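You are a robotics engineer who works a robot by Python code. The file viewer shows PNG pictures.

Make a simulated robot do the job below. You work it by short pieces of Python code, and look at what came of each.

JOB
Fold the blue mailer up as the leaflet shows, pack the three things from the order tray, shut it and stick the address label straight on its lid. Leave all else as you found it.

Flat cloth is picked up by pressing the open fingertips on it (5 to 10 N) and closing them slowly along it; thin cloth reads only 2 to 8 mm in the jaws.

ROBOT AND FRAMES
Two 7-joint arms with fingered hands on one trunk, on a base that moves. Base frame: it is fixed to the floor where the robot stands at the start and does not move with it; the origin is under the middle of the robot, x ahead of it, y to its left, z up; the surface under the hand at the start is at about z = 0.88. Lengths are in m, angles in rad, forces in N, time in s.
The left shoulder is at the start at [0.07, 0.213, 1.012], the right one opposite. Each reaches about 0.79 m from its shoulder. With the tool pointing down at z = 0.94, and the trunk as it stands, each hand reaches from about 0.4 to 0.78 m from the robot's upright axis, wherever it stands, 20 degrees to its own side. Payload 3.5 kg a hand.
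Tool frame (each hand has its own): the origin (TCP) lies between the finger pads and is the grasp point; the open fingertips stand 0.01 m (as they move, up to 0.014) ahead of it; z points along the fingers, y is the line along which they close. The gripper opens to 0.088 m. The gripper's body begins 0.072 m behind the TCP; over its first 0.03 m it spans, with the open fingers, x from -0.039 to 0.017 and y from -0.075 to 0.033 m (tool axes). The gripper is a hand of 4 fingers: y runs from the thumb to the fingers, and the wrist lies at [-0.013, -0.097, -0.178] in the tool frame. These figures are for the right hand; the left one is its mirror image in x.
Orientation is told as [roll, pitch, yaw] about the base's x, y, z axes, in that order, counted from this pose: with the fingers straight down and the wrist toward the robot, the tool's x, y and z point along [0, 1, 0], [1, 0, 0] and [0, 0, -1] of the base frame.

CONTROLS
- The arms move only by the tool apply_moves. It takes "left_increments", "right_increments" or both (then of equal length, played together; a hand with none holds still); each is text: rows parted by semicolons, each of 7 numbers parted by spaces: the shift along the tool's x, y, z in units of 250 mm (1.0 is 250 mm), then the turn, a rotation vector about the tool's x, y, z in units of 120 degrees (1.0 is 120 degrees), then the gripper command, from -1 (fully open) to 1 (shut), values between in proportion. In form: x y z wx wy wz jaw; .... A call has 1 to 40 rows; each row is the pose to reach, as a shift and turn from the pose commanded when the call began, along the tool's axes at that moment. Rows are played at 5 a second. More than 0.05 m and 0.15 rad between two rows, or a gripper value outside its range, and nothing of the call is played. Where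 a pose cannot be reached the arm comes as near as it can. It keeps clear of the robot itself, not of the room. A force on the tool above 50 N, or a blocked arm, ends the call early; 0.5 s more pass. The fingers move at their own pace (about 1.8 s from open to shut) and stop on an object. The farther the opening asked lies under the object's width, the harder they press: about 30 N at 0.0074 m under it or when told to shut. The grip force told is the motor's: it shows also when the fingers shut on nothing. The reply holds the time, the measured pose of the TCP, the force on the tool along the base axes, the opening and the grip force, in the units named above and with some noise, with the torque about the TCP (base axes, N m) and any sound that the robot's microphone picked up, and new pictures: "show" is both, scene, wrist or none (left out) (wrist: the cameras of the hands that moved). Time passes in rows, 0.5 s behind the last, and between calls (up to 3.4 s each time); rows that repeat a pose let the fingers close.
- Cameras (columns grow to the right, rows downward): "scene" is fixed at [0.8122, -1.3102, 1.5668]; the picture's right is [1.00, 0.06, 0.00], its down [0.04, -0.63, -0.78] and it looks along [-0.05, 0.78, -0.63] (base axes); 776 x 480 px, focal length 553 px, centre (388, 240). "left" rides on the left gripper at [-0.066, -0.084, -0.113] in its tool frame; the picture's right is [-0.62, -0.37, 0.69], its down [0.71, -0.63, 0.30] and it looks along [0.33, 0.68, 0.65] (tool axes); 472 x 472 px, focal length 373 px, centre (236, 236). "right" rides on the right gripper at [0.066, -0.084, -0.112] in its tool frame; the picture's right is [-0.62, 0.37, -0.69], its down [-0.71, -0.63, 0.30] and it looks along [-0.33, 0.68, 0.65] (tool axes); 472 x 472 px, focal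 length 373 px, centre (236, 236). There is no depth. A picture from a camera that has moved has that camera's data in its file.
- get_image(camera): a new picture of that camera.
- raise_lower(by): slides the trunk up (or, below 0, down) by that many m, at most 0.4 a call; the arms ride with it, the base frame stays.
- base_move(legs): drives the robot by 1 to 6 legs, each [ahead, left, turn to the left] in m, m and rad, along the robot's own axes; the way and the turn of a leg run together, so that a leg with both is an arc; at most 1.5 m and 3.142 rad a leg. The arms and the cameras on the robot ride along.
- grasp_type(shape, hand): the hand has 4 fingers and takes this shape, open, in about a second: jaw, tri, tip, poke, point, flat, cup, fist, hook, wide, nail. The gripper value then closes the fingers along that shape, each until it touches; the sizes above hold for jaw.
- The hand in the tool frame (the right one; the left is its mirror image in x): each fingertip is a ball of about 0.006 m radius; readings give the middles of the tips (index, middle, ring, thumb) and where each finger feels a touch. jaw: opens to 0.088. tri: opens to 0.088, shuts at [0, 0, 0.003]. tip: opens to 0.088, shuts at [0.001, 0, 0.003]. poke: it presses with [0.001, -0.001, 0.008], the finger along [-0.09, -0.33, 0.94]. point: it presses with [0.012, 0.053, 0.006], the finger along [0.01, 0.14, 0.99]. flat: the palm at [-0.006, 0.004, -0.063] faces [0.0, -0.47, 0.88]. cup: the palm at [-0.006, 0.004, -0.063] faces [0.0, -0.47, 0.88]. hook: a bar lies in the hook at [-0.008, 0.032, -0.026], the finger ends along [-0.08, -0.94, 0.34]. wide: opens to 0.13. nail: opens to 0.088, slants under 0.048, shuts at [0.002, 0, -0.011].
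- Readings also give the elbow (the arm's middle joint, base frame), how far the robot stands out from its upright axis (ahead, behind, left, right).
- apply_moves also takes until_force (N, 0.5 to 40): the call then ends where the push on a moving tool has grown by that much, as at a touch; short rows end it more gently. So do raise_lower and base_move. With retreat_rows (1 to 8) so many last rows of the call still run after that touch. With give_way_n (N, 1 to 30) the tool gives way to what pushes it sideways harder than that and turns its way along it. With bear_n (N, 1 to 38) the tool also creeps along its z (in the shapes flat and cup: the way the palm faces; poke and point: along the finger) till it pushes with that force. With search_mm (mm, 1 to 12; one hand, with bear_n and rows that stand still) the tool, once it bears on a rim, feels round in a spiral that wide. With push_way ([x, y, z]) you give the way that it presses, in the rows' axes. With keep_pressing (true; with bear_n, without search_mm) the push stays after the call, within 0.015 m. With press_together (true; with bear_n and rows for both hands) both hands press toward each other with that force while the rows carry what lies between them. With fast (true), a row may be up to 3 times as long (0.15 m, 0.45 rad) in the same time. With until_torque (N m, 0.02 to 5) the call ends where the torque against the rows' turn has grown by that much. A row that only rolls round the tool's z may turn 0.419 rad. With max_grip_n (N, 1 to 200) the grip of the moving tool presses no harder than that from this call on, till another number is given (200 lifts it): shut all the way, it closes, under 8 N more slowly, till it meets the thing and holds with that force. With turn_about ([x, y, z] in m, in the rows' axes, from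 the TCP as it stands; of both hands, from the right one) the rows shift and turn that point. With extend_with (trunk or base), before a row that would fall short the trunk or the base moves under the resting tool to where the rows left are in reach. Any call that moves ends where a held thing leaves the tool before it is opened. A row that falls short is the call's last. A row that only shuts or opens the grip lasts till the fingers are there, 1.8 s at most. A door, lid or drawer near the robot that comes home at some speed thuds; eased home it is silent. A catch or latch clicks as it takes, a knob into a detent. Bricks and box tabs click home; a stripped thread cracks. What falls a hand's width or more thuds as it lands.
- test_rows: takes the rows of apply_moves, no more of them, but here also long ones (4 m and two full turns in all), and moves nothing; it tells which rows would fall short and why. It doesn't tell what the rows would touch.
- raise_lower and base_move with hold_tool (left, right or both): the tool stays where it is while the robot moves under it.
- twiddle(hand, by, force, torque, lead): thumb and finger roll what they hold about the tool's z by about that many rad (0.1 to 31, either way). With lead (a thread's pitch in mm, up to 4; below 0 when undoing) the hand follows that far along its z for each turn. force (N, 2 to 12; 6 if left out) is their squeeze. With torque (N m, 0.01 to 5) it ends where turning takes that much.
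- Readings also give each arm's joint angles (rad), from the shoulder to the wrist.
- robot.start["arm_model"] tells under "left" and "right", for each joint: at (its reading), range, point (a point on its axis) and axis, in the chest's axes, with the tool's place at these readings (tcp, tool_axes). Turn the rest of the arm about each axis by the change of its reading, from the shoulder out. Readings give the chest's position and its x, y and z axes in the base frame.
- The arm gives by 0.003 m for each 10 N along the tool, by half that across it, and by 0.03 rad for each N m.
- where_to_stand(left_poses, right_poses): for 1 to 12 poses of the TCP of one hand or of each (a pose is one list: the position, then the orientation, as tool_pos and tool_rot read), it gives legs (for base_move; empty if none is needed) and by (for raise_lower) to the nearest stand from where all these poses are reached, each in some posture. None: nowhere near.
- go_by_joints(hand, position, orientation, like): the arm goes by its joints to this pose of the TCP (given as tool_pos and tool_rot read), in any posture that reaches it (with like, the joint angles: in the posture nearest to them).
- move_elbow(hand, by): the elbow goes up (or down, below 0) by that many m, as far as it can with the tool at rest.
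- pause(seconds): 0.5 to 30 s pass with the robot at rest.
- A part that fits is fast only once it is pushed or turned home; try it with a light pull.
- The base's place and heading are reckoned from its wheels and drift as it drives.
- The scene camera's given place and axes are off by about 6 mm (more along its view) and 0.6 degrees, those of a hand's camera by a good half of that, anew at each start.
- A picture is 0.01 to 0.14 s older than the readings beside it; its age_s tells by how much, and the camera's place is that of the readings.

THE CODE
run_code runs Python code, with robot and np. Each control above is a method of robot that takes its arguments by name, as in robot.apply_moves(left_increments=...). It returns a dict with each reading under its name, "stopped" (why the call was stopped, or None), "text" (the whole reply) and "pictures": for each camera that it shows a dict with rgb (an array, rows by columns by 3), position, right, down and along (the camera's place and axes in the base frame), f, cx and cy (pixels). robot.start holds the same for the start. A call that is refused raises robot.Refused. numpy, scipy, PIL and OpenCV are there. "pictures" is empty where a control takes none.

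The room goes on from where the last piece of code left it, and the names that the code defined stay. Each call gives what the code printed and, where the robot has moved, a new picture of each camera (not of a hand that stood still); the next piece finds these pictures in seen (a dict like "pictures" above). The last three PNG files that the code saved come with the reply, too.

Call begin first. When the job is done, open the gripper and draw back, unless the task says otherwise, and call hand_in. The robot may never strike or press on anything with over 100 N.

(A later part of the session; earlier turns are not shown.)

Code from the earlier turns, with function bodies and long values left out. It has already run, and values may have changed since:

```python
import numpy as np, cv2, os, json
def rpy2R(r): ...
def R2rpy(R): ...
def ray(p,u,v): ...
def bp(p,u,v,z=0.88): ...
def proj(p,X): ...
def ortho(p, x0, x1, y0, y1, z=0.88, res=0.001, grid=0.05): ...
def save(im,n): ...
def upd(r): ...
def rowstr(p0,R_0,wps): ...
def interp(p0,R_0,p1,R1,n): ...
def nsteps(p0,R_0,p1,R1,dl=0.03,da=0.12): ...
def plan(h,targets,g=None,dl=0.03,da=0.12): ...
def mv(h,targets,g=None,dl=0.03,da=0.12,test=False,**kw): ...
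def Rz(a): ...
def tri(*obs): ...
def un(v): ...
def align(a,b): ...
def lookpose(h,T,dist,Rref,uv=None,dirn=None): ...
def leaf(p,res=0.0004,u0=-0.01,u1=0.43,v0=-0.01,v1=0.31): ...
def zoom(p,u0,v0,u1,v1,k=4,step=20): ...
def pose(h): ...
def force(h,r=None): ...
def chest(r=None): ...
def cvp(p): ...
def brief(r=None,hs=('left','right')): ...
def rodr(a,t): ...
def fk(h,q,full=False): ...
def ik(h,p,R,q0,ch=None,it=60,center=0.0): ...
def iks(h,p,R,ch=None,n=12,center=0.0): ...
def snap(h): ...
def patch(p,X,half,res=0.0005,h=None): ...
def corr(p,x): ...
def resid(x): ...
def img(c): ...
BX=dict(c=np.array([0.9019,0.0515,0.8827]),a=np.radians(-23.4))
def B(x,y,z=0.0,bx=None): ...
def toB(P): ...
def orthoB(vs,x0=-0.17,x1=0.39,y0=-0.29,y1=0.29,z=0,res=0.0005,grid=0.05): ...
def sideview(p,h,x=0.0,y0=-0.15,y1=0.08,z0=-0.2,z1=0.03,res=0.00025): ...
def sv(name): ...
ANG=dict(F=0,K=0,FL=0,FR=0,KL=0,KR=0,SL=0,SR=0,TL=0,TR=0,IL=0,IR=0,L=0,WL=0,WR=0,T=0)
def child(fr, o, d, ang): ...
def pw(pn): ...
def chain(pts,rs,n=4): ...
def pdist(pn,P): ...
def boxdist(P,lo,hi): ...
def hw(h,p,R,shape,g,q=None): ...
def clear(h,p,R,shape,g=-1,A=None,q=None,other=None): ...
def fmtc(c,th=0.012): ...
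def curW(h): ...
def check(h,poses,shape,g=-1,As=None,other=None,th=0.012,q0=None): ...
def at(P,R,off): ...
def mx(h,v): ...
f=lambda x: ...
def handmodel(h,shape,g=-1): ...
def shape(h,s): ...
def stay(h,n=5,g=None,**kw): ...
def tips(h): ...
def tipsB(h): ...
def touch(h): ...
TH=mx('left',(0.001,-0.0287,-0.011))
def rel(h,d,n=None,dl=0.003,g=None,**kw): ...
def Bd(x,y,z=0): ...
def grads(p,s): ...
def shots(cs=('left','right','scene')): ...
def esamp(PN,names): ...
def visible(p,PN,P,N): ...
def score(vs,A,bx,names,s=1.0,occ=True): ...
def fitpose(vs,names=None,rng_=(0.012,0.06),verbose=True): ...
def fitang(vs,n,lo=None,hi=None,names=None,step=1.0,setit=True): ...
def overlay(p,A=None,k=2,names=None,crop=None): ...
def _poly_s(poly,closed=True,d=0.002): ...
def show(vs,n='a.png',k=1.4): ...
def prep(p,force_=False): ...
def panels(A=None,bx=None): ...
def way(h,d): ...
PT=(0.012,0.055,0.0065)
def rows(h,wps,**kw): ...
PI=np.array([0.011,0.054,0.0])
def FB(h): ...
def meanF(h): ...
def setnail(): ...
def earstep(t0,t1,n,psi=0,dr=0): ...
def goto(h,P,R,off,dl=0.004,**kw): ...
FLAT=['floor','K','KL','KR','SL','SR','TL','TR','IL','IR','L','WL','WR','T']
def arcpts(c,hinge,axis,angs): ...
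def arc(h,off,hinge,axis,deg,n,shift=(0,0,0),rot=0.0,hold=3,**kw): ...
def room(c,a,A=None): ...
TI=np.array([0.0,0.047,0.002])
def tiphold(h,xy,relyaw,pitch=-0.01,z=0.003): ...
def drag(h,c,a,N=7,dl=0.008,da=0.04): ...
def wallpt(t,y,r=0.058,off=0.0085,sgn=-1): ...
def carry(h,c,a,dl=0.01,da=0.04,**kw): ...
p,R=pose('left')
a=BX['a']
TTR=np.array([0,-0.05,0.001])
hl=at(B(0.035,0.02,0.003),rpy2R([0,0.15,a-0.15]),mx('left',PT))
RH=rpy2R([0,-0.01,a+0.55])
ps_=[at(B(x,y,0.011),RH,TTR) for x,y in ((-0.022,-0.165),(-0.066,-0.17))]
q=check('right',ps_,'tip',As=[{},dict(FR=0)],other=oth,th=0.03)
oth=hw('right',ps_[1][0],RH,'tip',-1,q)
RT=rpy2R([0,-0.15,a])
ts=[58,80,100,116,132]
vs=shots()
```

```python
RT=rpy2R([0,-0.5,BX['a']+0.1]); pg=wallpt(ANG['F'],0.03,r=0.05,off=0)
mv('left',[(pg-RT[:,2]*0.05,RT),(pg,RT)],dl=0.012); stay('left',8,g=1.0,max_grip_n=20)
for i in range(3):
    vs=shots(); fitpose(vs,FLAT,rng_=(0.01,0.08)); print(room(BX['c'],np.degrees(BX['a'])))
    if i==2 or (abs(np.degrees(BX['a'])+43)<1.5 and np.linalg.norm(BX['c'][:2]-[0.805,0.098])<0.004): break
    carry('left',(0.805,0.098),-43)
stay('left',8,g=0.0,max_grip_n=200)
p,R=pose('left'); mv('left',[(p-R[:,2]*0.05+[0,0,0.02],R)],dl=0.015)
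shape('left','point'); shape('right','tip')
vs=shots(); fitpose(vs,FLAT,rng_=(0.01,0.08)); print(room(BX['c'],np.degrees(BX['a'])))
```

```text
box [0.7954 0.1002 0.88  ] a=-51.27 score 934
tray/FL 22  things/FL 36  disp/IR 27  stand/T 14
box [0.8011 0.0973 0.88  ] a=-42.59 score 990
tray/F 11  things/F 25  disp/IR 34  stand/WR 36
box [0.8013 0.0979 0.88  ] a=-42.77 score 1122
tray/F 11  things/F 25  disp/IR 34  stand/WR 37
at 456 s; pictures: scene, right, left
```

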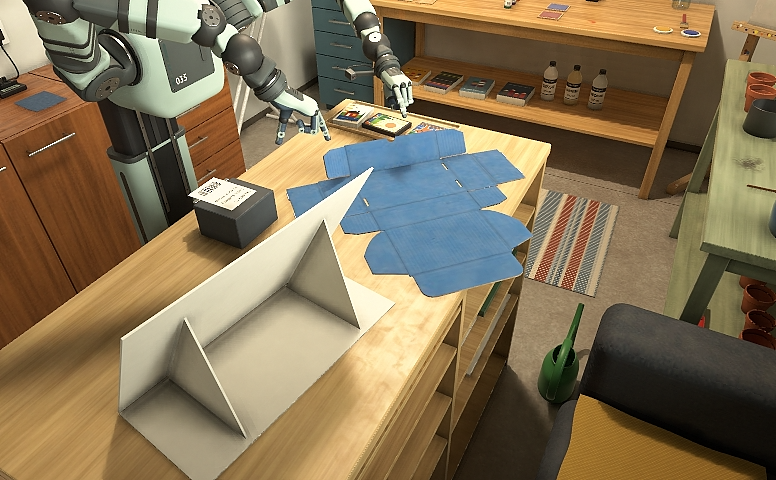

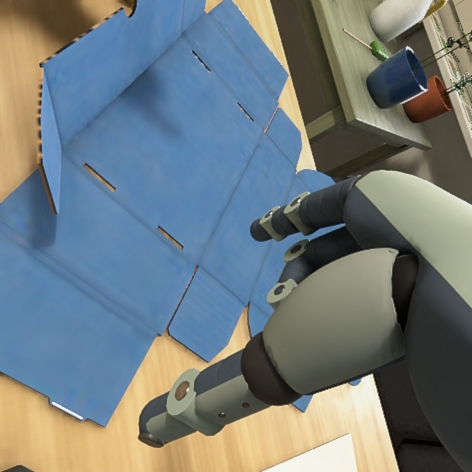

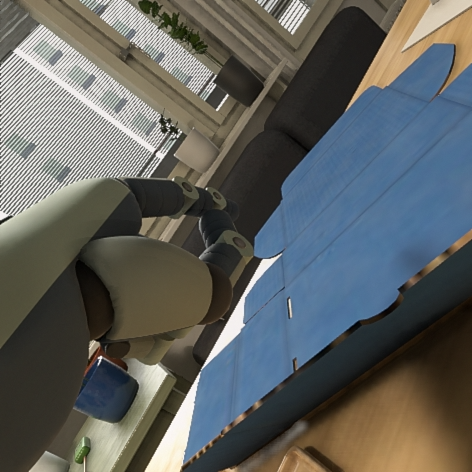

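```python
a=BX['a']
def holdpt(h,xy,relyaw,pitch,N=12,up=0.08,roll=0.0,dry=False):
    hp=at(B(xy[0],xy[1],0.003),rpy2R([roll,pitch,BX['a']+relyaw]),mx(h,PT))
    if dry: return hp
    p,R=pose(h); mv(h,[(hp[0]+[0,0,up],hp[1])],dl=0.025); mv(h,[(hp[0]+[0,0,0.004],hp[1])],dl=0.015)
    stay(h,14,bear_n=N,keep_pressing=True); print('hold',tipsB(h)[0],meanF(h)); return hp
holdpt('left',(0.02,0.02),-0.1,0.15,N=10)
RH=rpy2R([0,-0.01,a+0.55])
mv('right',[at(B(-0.018,-0.165,0.10),RH,TTR)],dl=0.025); mv('right',[at(B(-0.018,-0.165,0.012),RH,TTR)],dl=0.015); print(tipsB('right')[[0,3]],touch('right'))
goto('right',B(-0.064,-0.170,0.012),RH,TTR,dl=0.004); print(tipsB('right')[[0,3]],touch('right'),FB('right'))
stay('right',12,bear_n=20,keep_pressing=True); print(tipsB('right')[[0,3]],touch('right'),meanF('right'))
vs=shots(); fitpose(vs,FLAT,rng_=(0.004,0.02)); fitang(vs,'F',45,80,names=['F','FL']); fitang(vs,'FR',-10,50); show(vs)
```

```text
hold [0.0193 0.0189 0.0082] [-2.8 -0.2  8.2]
[[ 0.067  -0.1142  0.0105]
 [-0.0166 -0.1659  0.0111]] None
[[ 0.022  -0.1179  0.0114]
 [-0.0604 -0.1692  0.0113]] right_touch: [-, -, -, [0.0021, -0.054, -0.0004]] [ 1.6 -0.3 -1.7]
[[ 0.0254 -0.114   0.0053]
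 [-0.0652 -0.1667  0.0073]] right_touch: [[0.0004, 0.0519, 0.0055], -, -, [0.002, -0.0564, -0.0011]] [ 1.4 -0.5 16.1]
box [0.8025 0.1008 0.88  ] a=-43.47 score 578
F=68.5 (57/54); FR=19.2 (15/12);
at 476 s; pictures: scene, right, left, a.png
```

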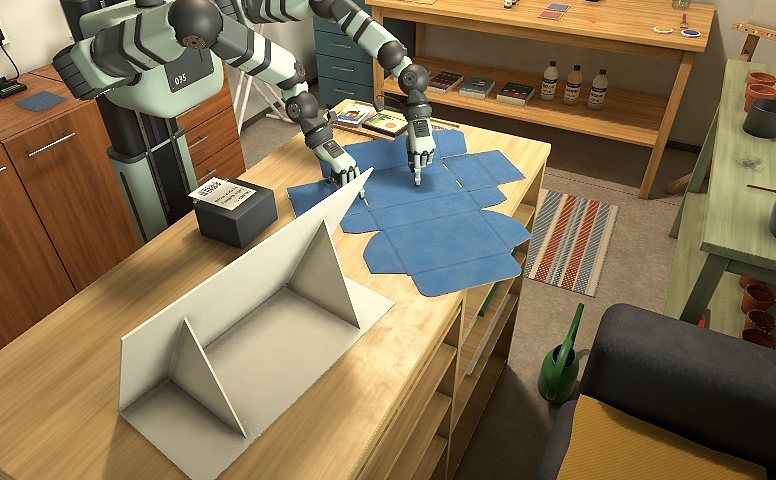

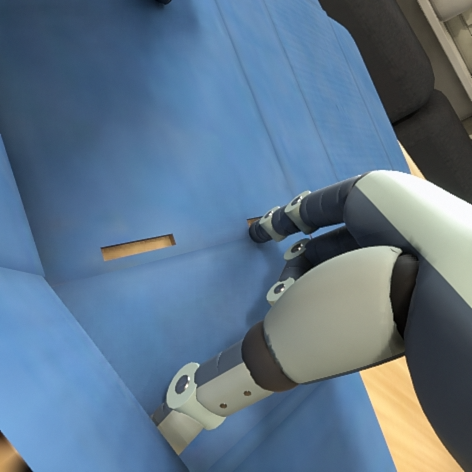

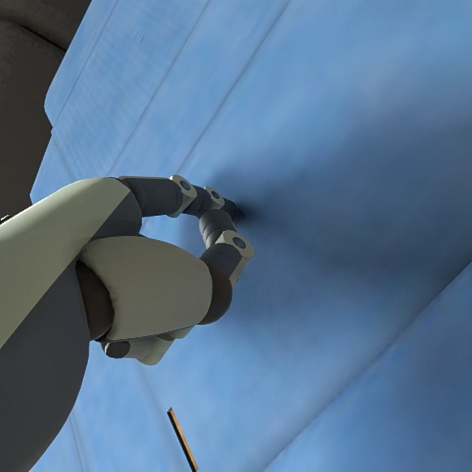

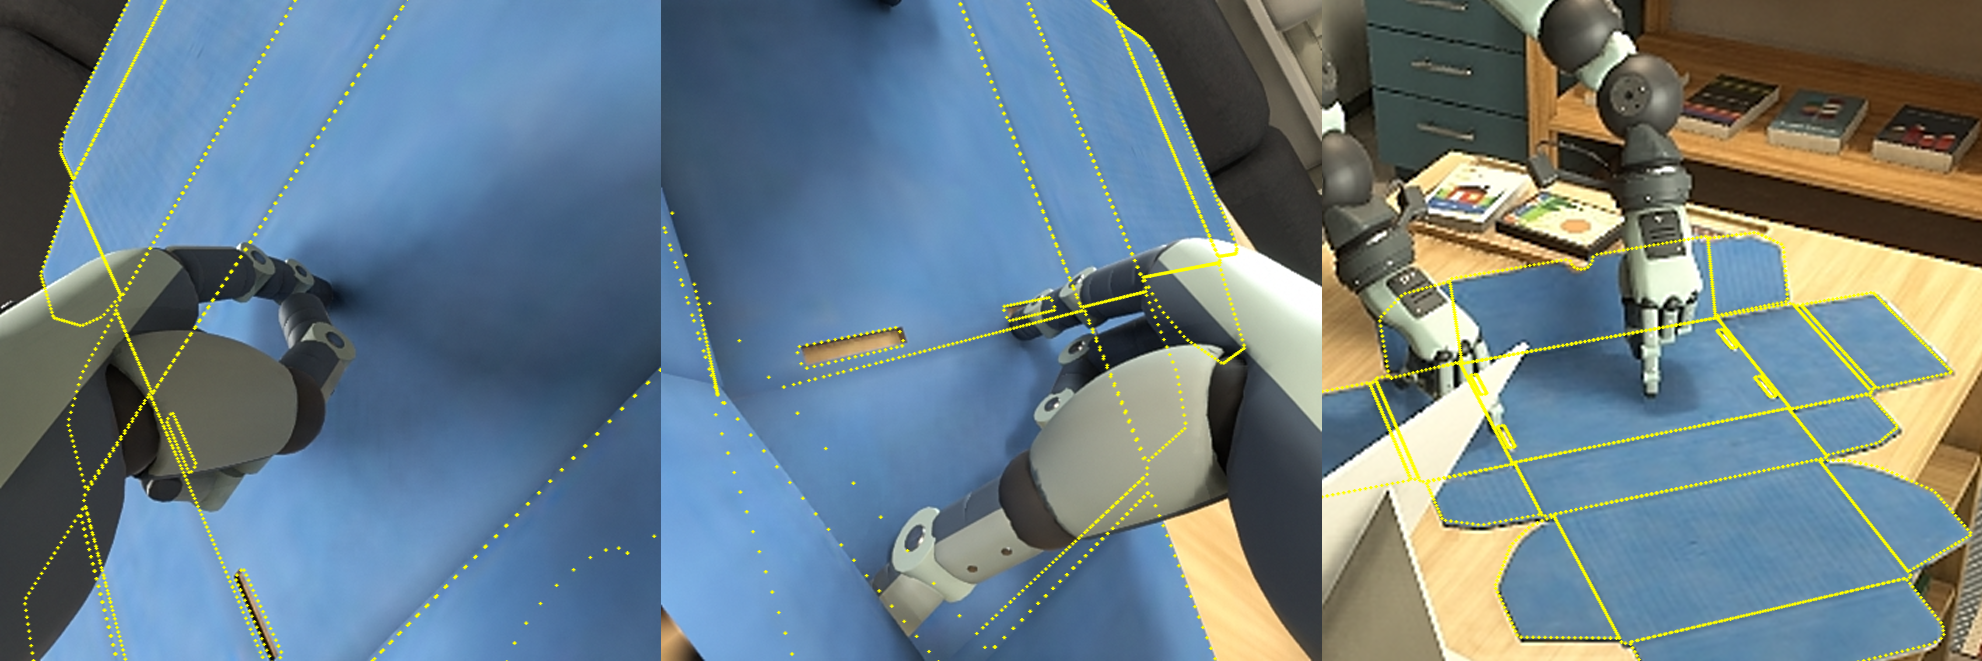

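```python
ANG['F']=58; ANG['FR']=12
rel('left',[0,0,0.10],dl=0.02); shape('left','nail'); stay('left',6,g=0.0)
yy=-0.02; RT=rpy2R([0,-0.15,BX['a']-0.25]); oth=curW('right'); ts=[54,90,132]
check('left',[at(wallpt(t,yy),RT,TH) for t in ts],'nail',0.0,As=[dict(F=max(t,58),FR=0) for t in ts],other=oth,th=0.03)
p0=wallpt(53,yy)
mv('left',[at(p0+Bd(-0.018,0.01,0.07),RT,TH),at(p0+Bd(-0.015,0,0.0),RT,TH)],dl=0.02); goto('left',p0,RT,TH,dl=0.008); print(tipsB('left')[3],touch('left'))
for ta,tb in ((53,80),(80,95),(95,108)):
    w=[at(wallpt(t,yy),RT,TH) for t in np.linspace(ta,tb,7)[1:]]
    r=rows('left',w+[w[-1]]*3); f=meanF('left'); print(tb,f,tipsB('left')[3],touch('left'),meanF('right'),touch('right'))
    if np.linalg.norm(f)>8: break
vs=shots(); fitpose(vs,FLAT,rng_=(0.006,0.04)); fitang(vs,'F',70,115,names=['F','FL']); fitang(vs,'FR',-40,40); show(vs)
```

```text
0 ok  [2.1, 0.5, 0.5, 1.6, -0.0, -0.3, -1.3] thumb/F:5 mid/F:17
1 ok  [2.0, 0.5, 0.6, 1.5, -0.0, -0.3, -1.2] thumb/F:1 mid/F:15
2 ok  [1.9, 0.4, 0.7, 1.3, 0.0, -0.4, -1.2] thumb/F:1 mid/F:15
[-0.1186 -0.0206  0.0426] None
80 [-5.2  0.7 -3.3] [-0.0959 -0.0155  0.0582] left_touch: [-, -, -, [0.0017, -0.024, -0.0129]] [ 2.1  0.3 21.3] right_touch: [[0.0005, 0.0529, 0.005], -, -, [0.0007, -0.0552, -0.0021]]
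95 [-7.1  4.7 -1.1] [-0.0822 -0.019   0.0613] left_touch: [-, -, -, [0.0007, -0.0251, -0.0083]] [ 0.3 -3.2 20.6] right_touch: [[0.0016, 0.0528, 0.0047], -, -, [0.0012, -0.0548, -0.0019]]
box [0.8112 0.0979 0.88  ] a=-44.96 score 490
F=90.5 (98/72); FR=5.8 (22/11);
at 494 s; pictures: scene, right, left, a.png
```

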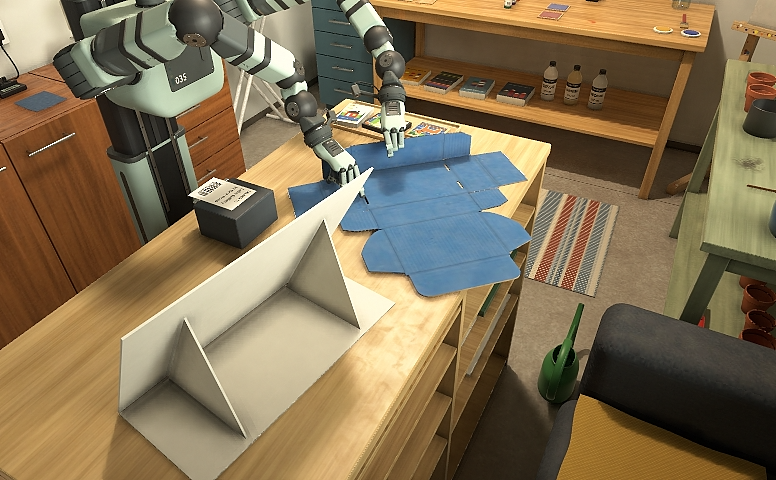

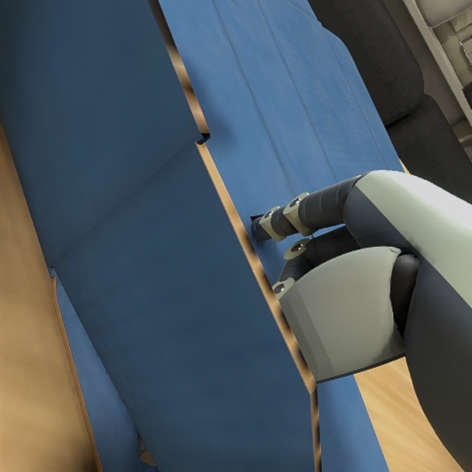

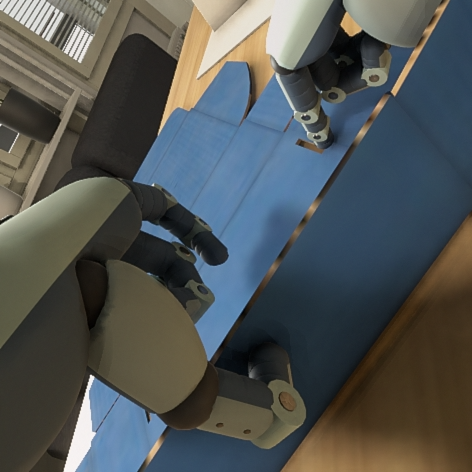

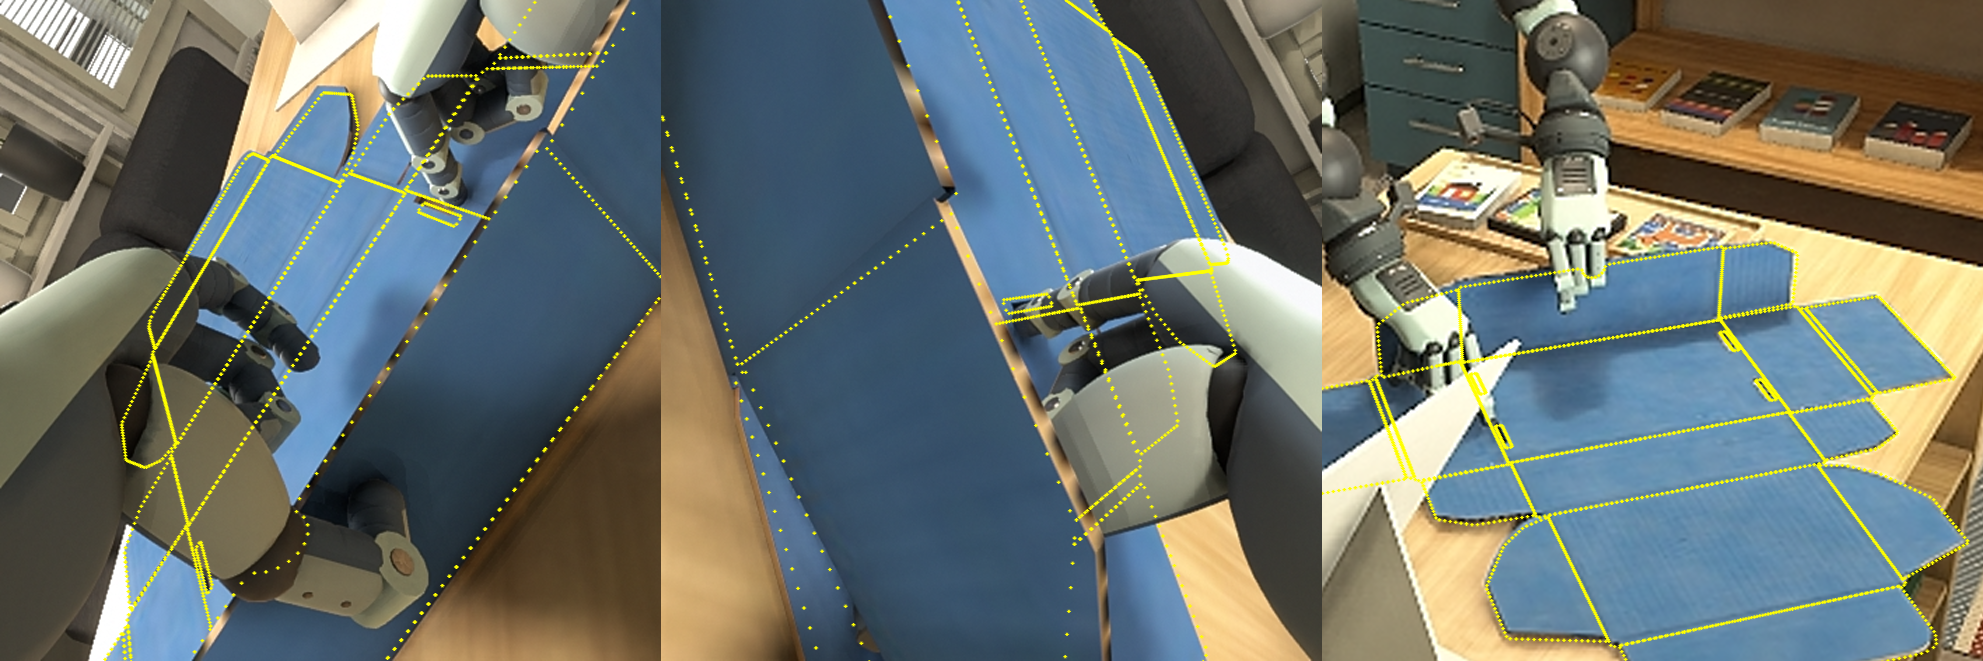

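```python
w=[at(wallpt(t,yy),RT,TH) for t in np.linspace(92,54,8)]
r=rows('left',w); print(touch('left'))
rel('left',Bd(-0.015,0.01,0.07),dl=0.015)
rel('right',Bd(0.004,0,0.004),dl=0.002); rel('right',Bd(0.04,0,0.004),dl=0.008); rel('right',[0,0,0.10],dl=0.02)
mv('right',[([0.66,-0.10,1.06],rpy2R([0,0.05,0.7]))]); shape('right','point')
shape('left','jaw'); stay('left',6,g=0.0)
vs=shots(); fitpose(vs,FLAT,rng_=(0.008,0.04)); fitang(vs,'F',45,80,names=['F','FL']); fitang(vs,'FR',-10,50); show(vs); print(room(BX['c'],np.degrees(BX['a'])))
```

```text
None
box [0.8197 0.0772 0.88  ] a=-45.52 score 1006
F=59.0 (198/148); FR=19.0 (73/37); tray/FL 39  things/FL 54  disp/IR 31  stand/WR 13
at 512 s; pictures: scene, right, left, a.png
```

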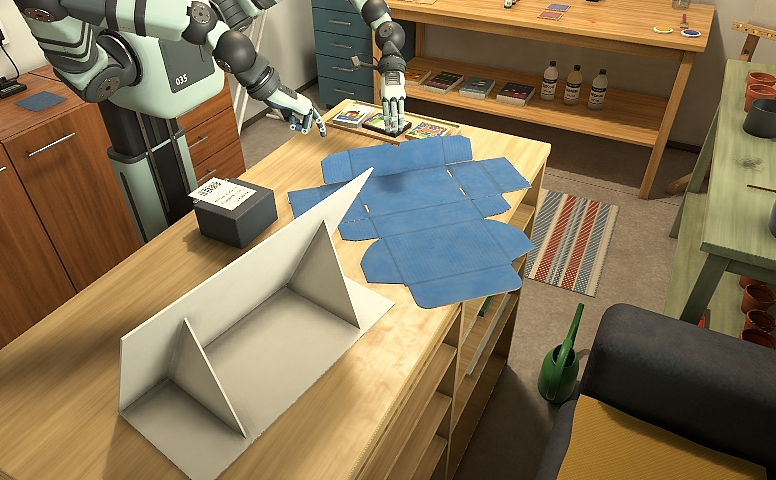

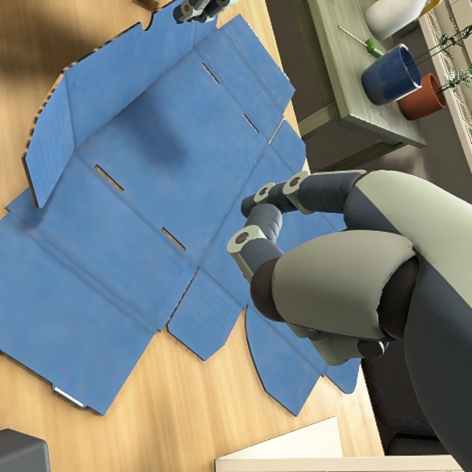

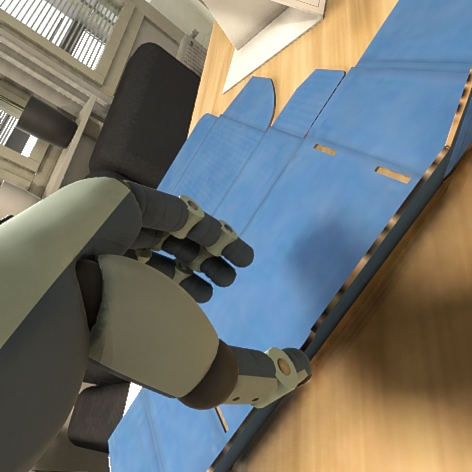

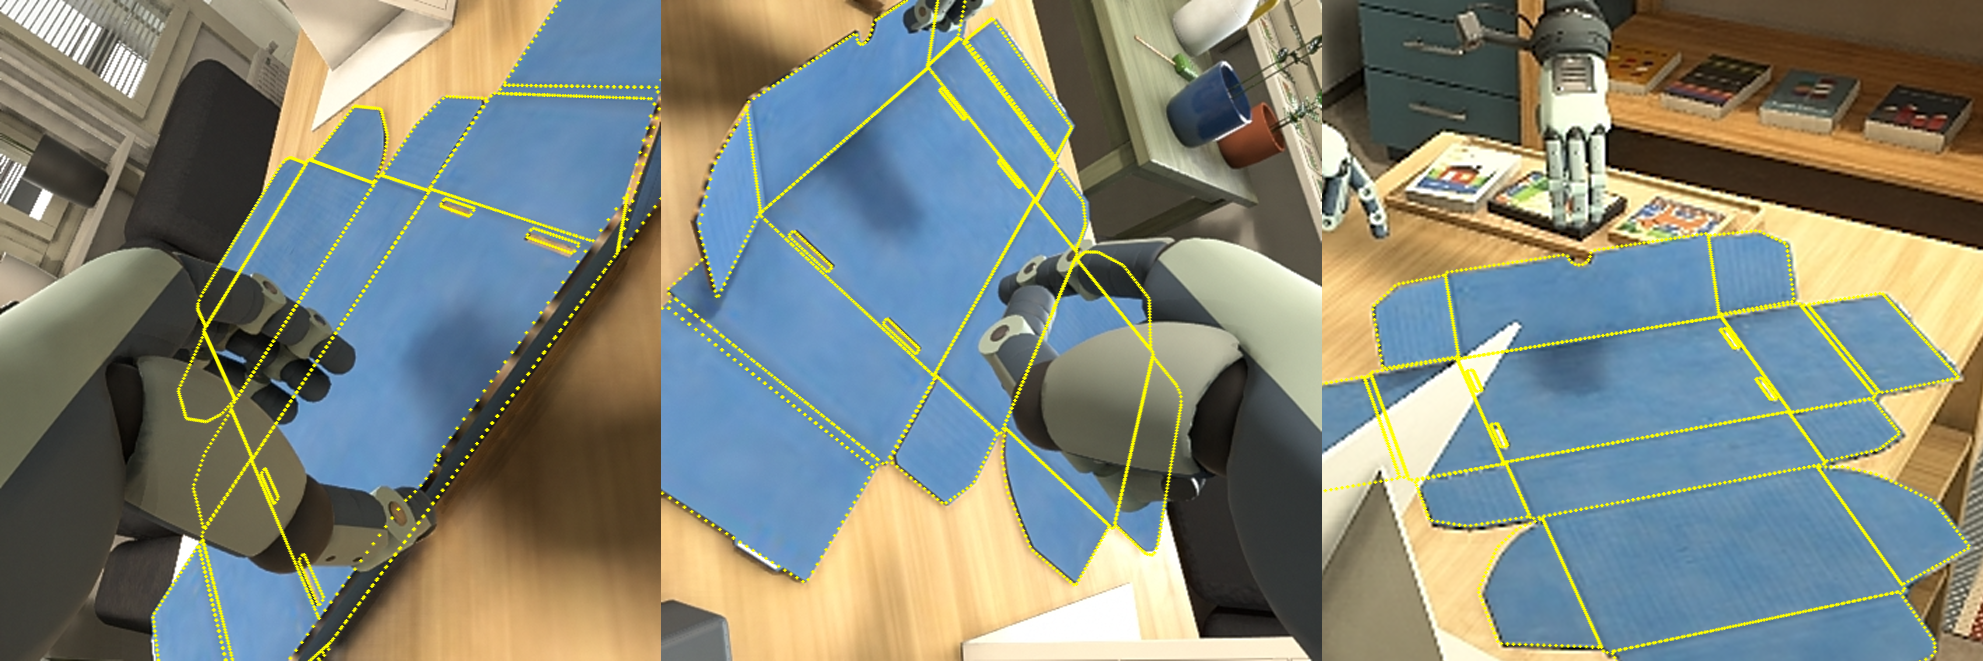

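```python
def ppt(n,a_,b_,off,A=None):
    (O,R),poly=panels(A)[n]; return O+R@np.array([a_,b_,off])
RT=rpy2R([0,-0.5,BX['a']+0.1]); pg=wallpt(ANG['F'],-0.098,r=0.052,off=0)
check('left',[(pg,RT)],'jaw',0.0,th=0.02,other=curW('right'))
mv('left',[(pg-RT[:,2]*0.05,RT),(pg,RT)],dl=0.015); stay('left',8,g=1.0,max_grip_n=25)
for i in range(3):
    vs=shots(); fitpose(vs,FLAT,rng_=(0.01,0.08)); print(room(BX['c'],np.degrees(BX['a'])))
    if i==2 or (abs(np.degrees(BX['a'])+41)<1.5 and np.linalg.norm(BX['c'][:2]-[0.812,0.094])<0.004): break
    carry('left',(0.812,0.094),-41)
rel('left',[0,0,0.022],dl=0.005); brief(hs=['left'])
vs=shots(); show(vs)
print(panels()['FR'][1])
```

```text
0 ok  [2.0, 0.7, 0.6, 2.0, -0.3, 0.5, -1.3] mid/F:19
box [0.8193 0.0812 0.88  ] a=-44.03 score 957
tray/FL 34  things/FL 49  disp/IR 34  stand/WR 20
box [0.8125 0.0961 0.88  ] a=-40.40 score 931
tray/F 15  things/FL 29  disp/IR 41  stand/WR 42
t=520.2 stop=None
 L p=[0.6699, 0.0883, 0.9496] rpy=[-0.003, -0.494, -0.641] F=[0.9, -0.7, -0.2] gap=0.0000 gf=24.9 q=[2.06, 0.68, 0.6, 2.13, -0.22, 0.55, -1.27]
  > left_touch: [[-0.006, 0.0003, 0.0034], [0.01, -0.0001, 0.0027], [0.0225, 0.0014, 0.0003], [-0.0004, -0.0035, 0.002]]
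[[ 0.    -0.002]
 [ 0.071 -0.003]
 [ 0.071 -0.053]
 [ 0.046 -0.068]
 [ 0.    -0.07 ]]
at 520 s; pictures: scene, left, a.png
```

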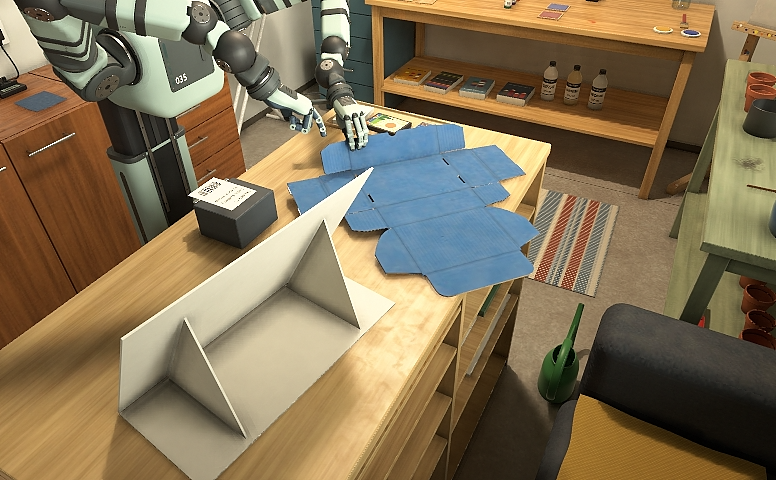

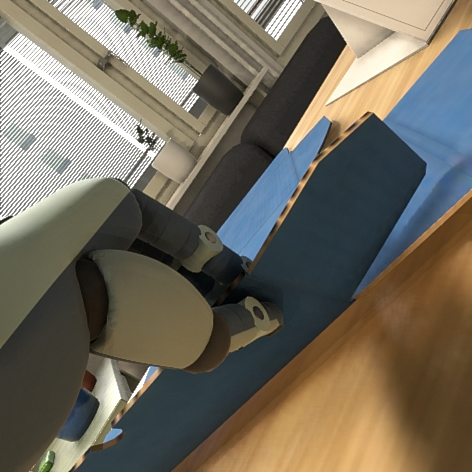

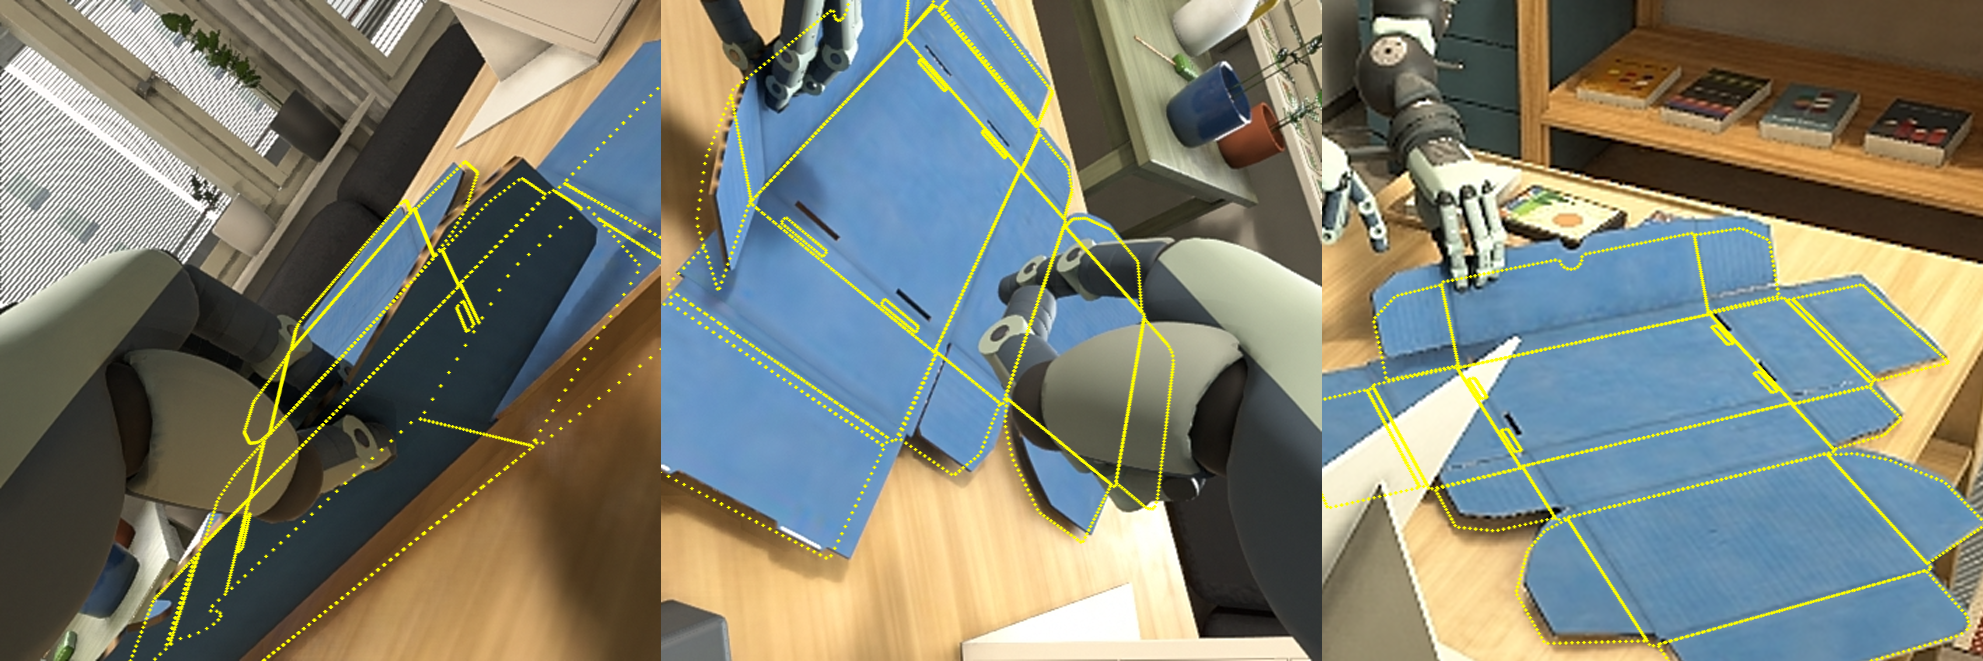

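```python
RR=rpy2R([0,0.0,BX['a']+1.65]); dz=np.array([0,0,0.022])
P=[ppt('FR',0.058,-0.042,0.0085,dict(FR=e))+dz for e in (30,20,10,0,-10,-21)]
check('right',[at(x-dz,RR,PI) for x in (P[0],P[-1])],'point',As=[dict(FR=19),dict(FR=-21)],other={k:v-np.r_[dz,0] for k,v in curW('left').items()},th=0.03)
mv('right',[at(P[0]+Bd(0.02,-0.01,0.05),RR,PI),at(P[0],RR,PI)],dl=0.015); print(touch('right'))
w=[at(x,RR,PI) for x in P[1:]]
r=rows('right',w+[w[-1]]*4); print(touch('right'),meanF('right'))
v1=img('left')['rgb']
w=[at(x,RR,PI) for x in P[::-1][1:-1]]
r=rows('right',w); mv('right',[at(P[0]+Bd(0.02,-0.03,0.06),RR,PI)],dl=0.02)
rel('left',[0,0,-0.021],dl=0.005)
vs=shots(); fitpose(vs,FLAT,rng_=(0.008,0.06)); fitang(vs,'F',45,80,names=['F','FL']); fitang(vs,'FR',-20,30); show(vs); print(room(BX['c'],np.degrees(BX['a']))); save(v1,'b.png')
```

```text
0 ok  [2.2, 0.5, 0.7, 2.0, 0.3, -0.0, -1.1] index/FR:12 thumb/FR:19
1 ok  [2.1, 0.5, 0.8, 2.1, 0.4, 0.1, -1.0] index/FR:1 thumb/FR:23 index/table:25
None
right_touch: [[0.0158, 0.0564, 0.0056], -, -, -] [0.7 0.1 0.4]
box [0.8096 0.1046 0.88  ] a=-37.03 score 872
F=60.2 (136/111); FR=-4.8 (71/39); tray/F 3  things/FL 18  disp/IR 47  stand/WR 58
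at 529 s; pictures: scene, right, left, a.png, b.png
```

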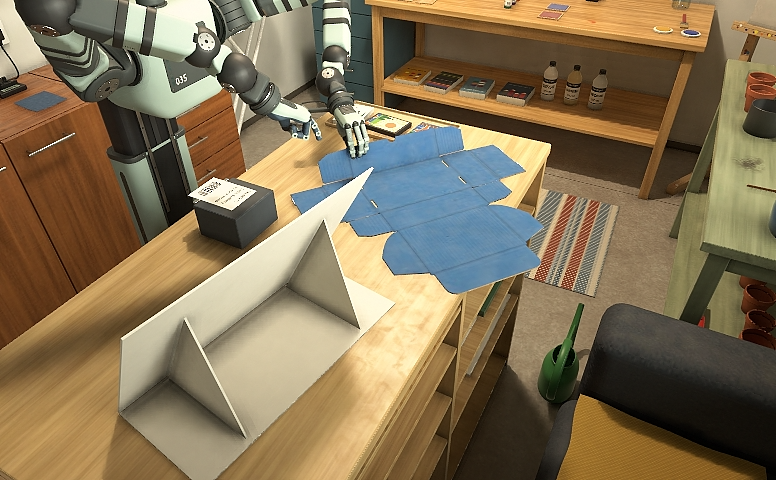

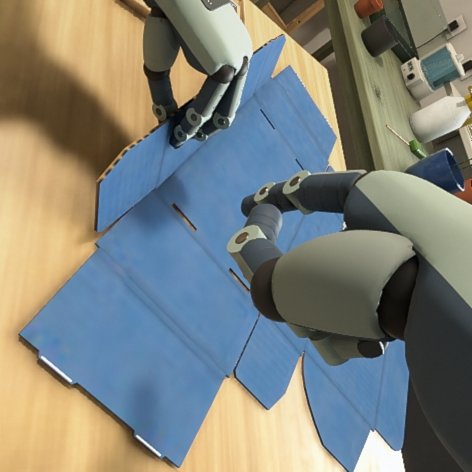

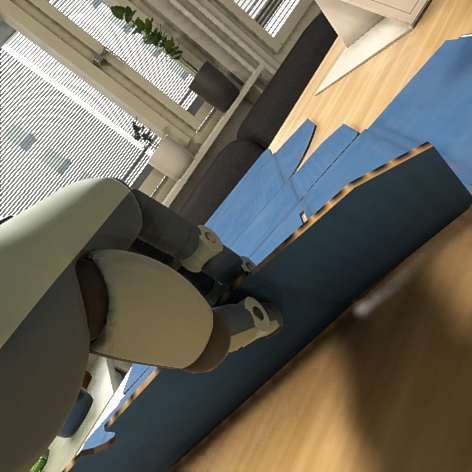

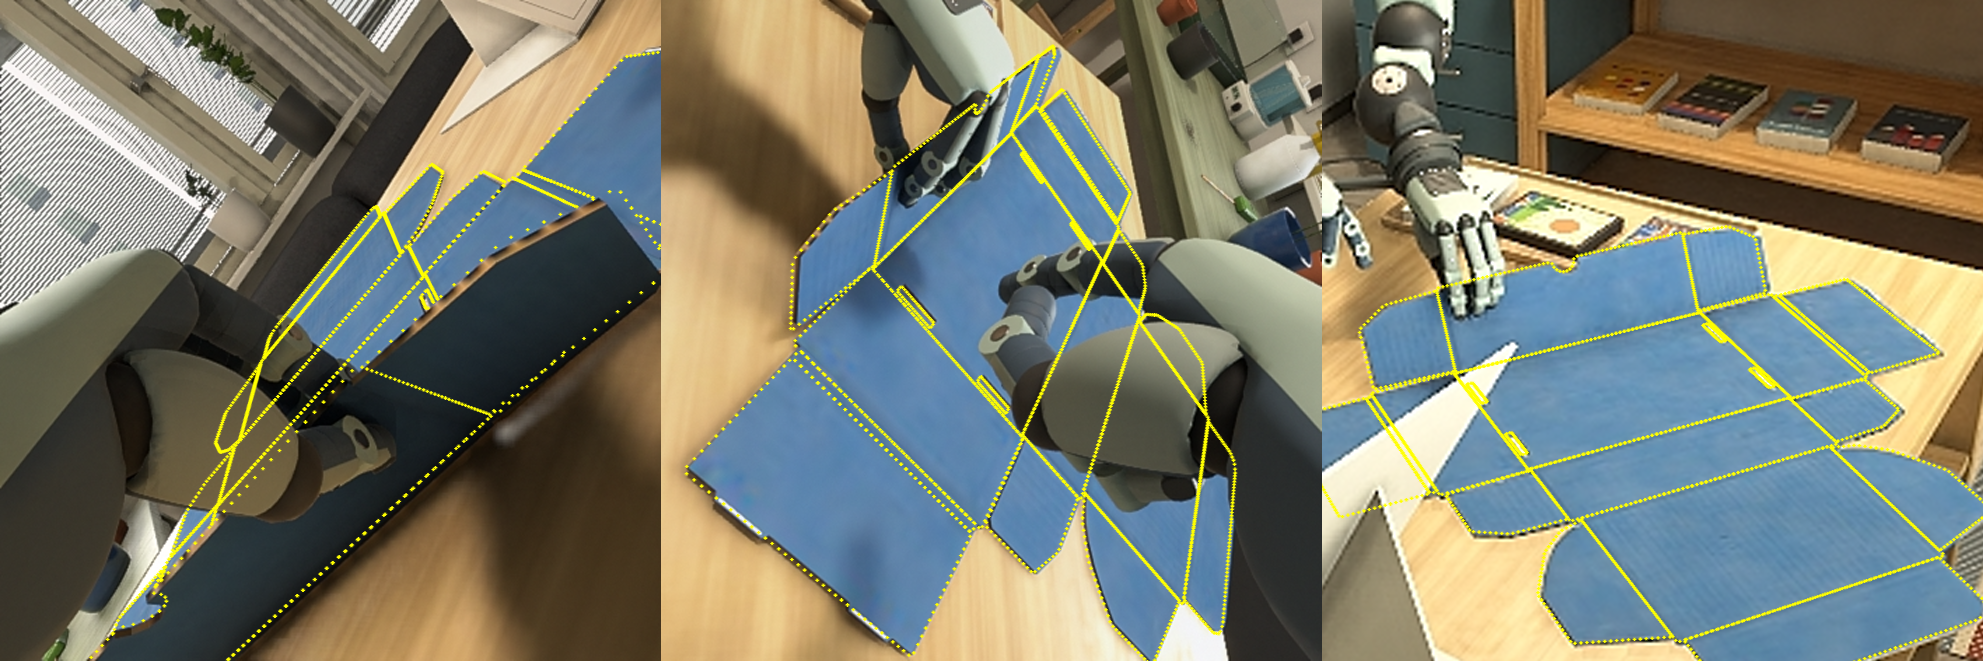

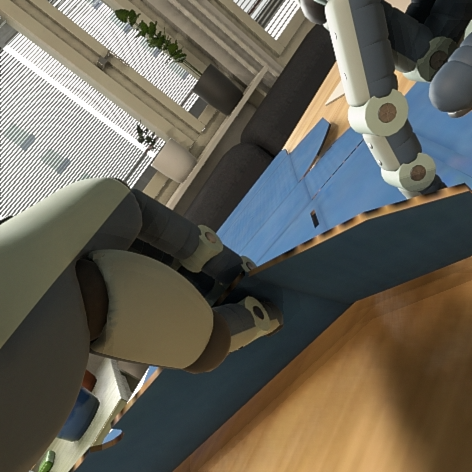

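```python
def settle(c,a,names=FLAT,h='left',n=3,tol=(0.004,1.5)):
    for i in range(n+1):
        vs=shots(); fitpose(vs,names,rng_=(0.01,0.08)); print(room(BX['c'],np.degrees(BX['a'])))
        if i==n or (abs(np.degrees(BX['a'])-a)<tol[1] and np.linalg.norm(BX['c'][:2]-c)<tol[0]): break
        carry(h,c,a)
    return vs
vs=settle((0.808,0.094),-41,n=2)
stay('left',8,g=0.0,max_grip_n=200)
p,R=pose('left'); mv('left',[(p-R[:,2]*0.05+[0,0,0.02],R),(p+Bd(-0.05,0.09,0.08),R)],dl=0.02)
shape('left','nail'); stay('left',6,g=0.0)
vs=shots(); fitpose(vs,FLAT,rng_=(0.006,0.04)); print(room(BX['c'],np.degrees(BX['a'])))
hp=holdpt('right',(0.04,-0.04),1.15,0.05,dry=True)
q=check('right',[hp]*3,'point',As=[dict(F=x) for x in (60,110,132)],th=0.03); oth=hw('right',hp[0],hp[1],'point',-1,q)
yy=-0.02; RT=rpy2R([0,-0.12,BX['a']-0.15]); ts=[54,90,115,134]
check('left',[at(wallpt(t,yy),RT,TH) for t in ts],'nail',0.0,As=[dict(F=max(t,58)) for t in ts],other=oth,th=0.03)
```

```text
box [0.8101 0.1051 0.88  ] a=-37.07 score 888
tray/F 3  things/F 18  disp/IR 47  stand/WR 59
box [0.8071 0.1034 0.88  ] a=-36.77 score 879
tray/F 4  things/FL 18  disp/IR 44  stand/WR 58
box [0.8066 0.1037 0.88  ] a=-37.09 score 886
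tray/F 4  things/FL 18  disp/IR 44  stand/WR 57
box [0.8067 0.1038 0.88  ] a=-37.10 score 1029
tray/F 4  things/FL 18  disp/IR 44  stand/WR 57
0 ok  [1.9, 0.1, 0.8, 1.2, 0.5, -0.1, -0.7] index/floor:-1 index/table:2 thumb/floor:21 thumb/table:25 mid/floor:28 index/K:29
1 ok  [1.9, 0.1, 0.8, 1.2, 0.5, -0.1, -0.8] index/floor:-1 index/table:2 thumb/floor:21 thumb/table:25 mid/floor:28 index/K:29
2 ok  [1.9, 0.1, 0.9, 1.2, 0.6, -0.1, -0.8] index/floor:-1 index/table:2 thumb/floor:21 thumb/table:25 mid/floor:28 index/K:29
0 ok  [2.1, 0.5, 0.6, 1.7, 0.1, -0.1, -1.1] thumb/F:5 mid/F:17
1 ok  [2.1, 0.4, 0.6, 1.5, 0.1, -0.2, -1.1] thumb/F:1 mid/F:15
2 ok  [2.0, 0.4, 0.7, 1.4, 0.2, -0.2, -1.1] thumb/F:1 mid/F:13 index/o.index:26 index/o.palm:29
3 ok  [1.9, 0.3, 0.7, 1.3, 0.2, -0.2, -1.1] thumb/F:1 index/o.index:12 mid/F:15 index/o.palm:23
at 540 s; pictures: scene, left
```

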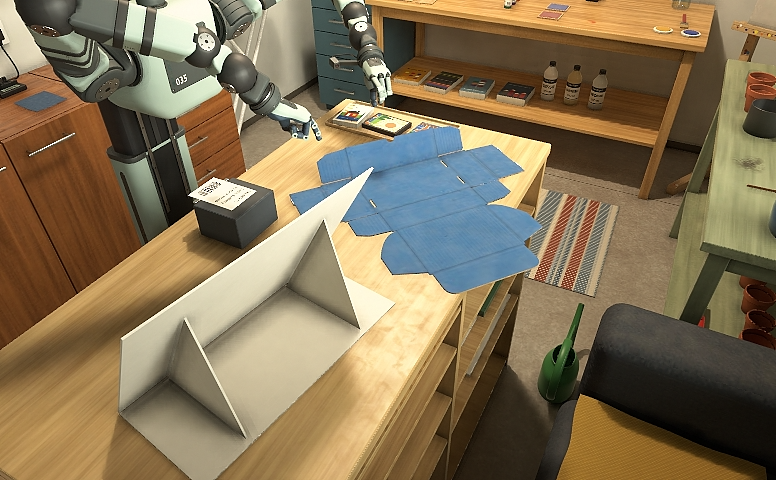

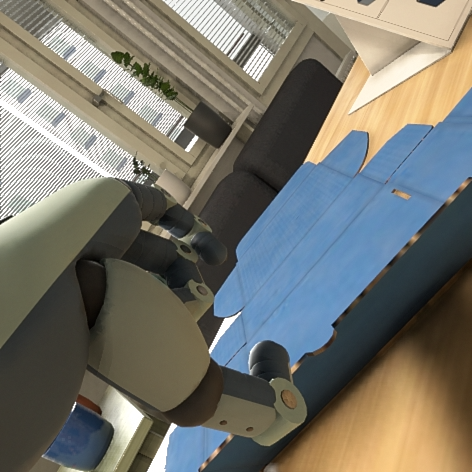

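```python
holdpt('right',(0.036,-0.052),1.1,0.05,N=18)
p0=wallpt(54,yy)
mv('left',[at(p0+Bd(-0.018,0.01,0.07),RT,TH),at(p0+Bd(-0.015,0,0.0),RT,TH)],dl=0.02); goto('left',p0,RT,TH,dl=0.008); print(tipsB('left')[3],touch('left'))
for ta,tb in ((54,85),(85,100),(100,115),(115,130)):
    w=[at(wallpt(t,yy),RT,TH) for t in np.linspace(ta,tb,7)[1:]]
    r=rows('left',w+[w[-1]]*3); f=meanF('left'); print(tb,f,tipsB('left')[3],touch('left'),meanF('right'))
    if np.linalg.norm(f)>9: break
vs=shots(); fitpose(vs,FLAT,rng_=(0.006,0.04)); fitang(vs,'F',80,135,names=['F','FL']); fitang(vs,'FR',-20,20); show(vs)
```

```text
hold [ 0.039  -0.0491  0.0067] [-2.1 -4.9 13.7]
[-0.1172 -0.019   0.0425] None
85 [-2.2 -0.4 -1.4] [-0.0897 -0.0194  0.0601] left_touch: [-, -, -, [0.001, -0.0238, -0.0121]] [-1.2 -2.3 17.1]
100 [-3.1  0.  -0.6] [-0.0758 -0.0199  0.06  ] left_touch: [-, -, -, [0.0021, -0.0248, -0.0055]] [-0.3 -2.1 17. ]
115 [-4.1 -1.   0.2] [-0.0606 -0.0189  0.0587] left_touch: [-, -, -, [0.0034, -0.025, -0.0042]] [-1.4 -2.3 17.2]
130 [-4.2  1.1  1.9] [-0.0446 -0.0188  0.055 ] left_touch: [-, -, -, [0.0024, -0.0248, -0.0043]] [-0.9 -2.  16.5]
box [0.809  0.1062 0.88  ] a=-37.31 score 564
F=132.8 (95/33); FR=-9.2 (25/14);
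at 560 s; pictures: scene, right, left, a.png
```

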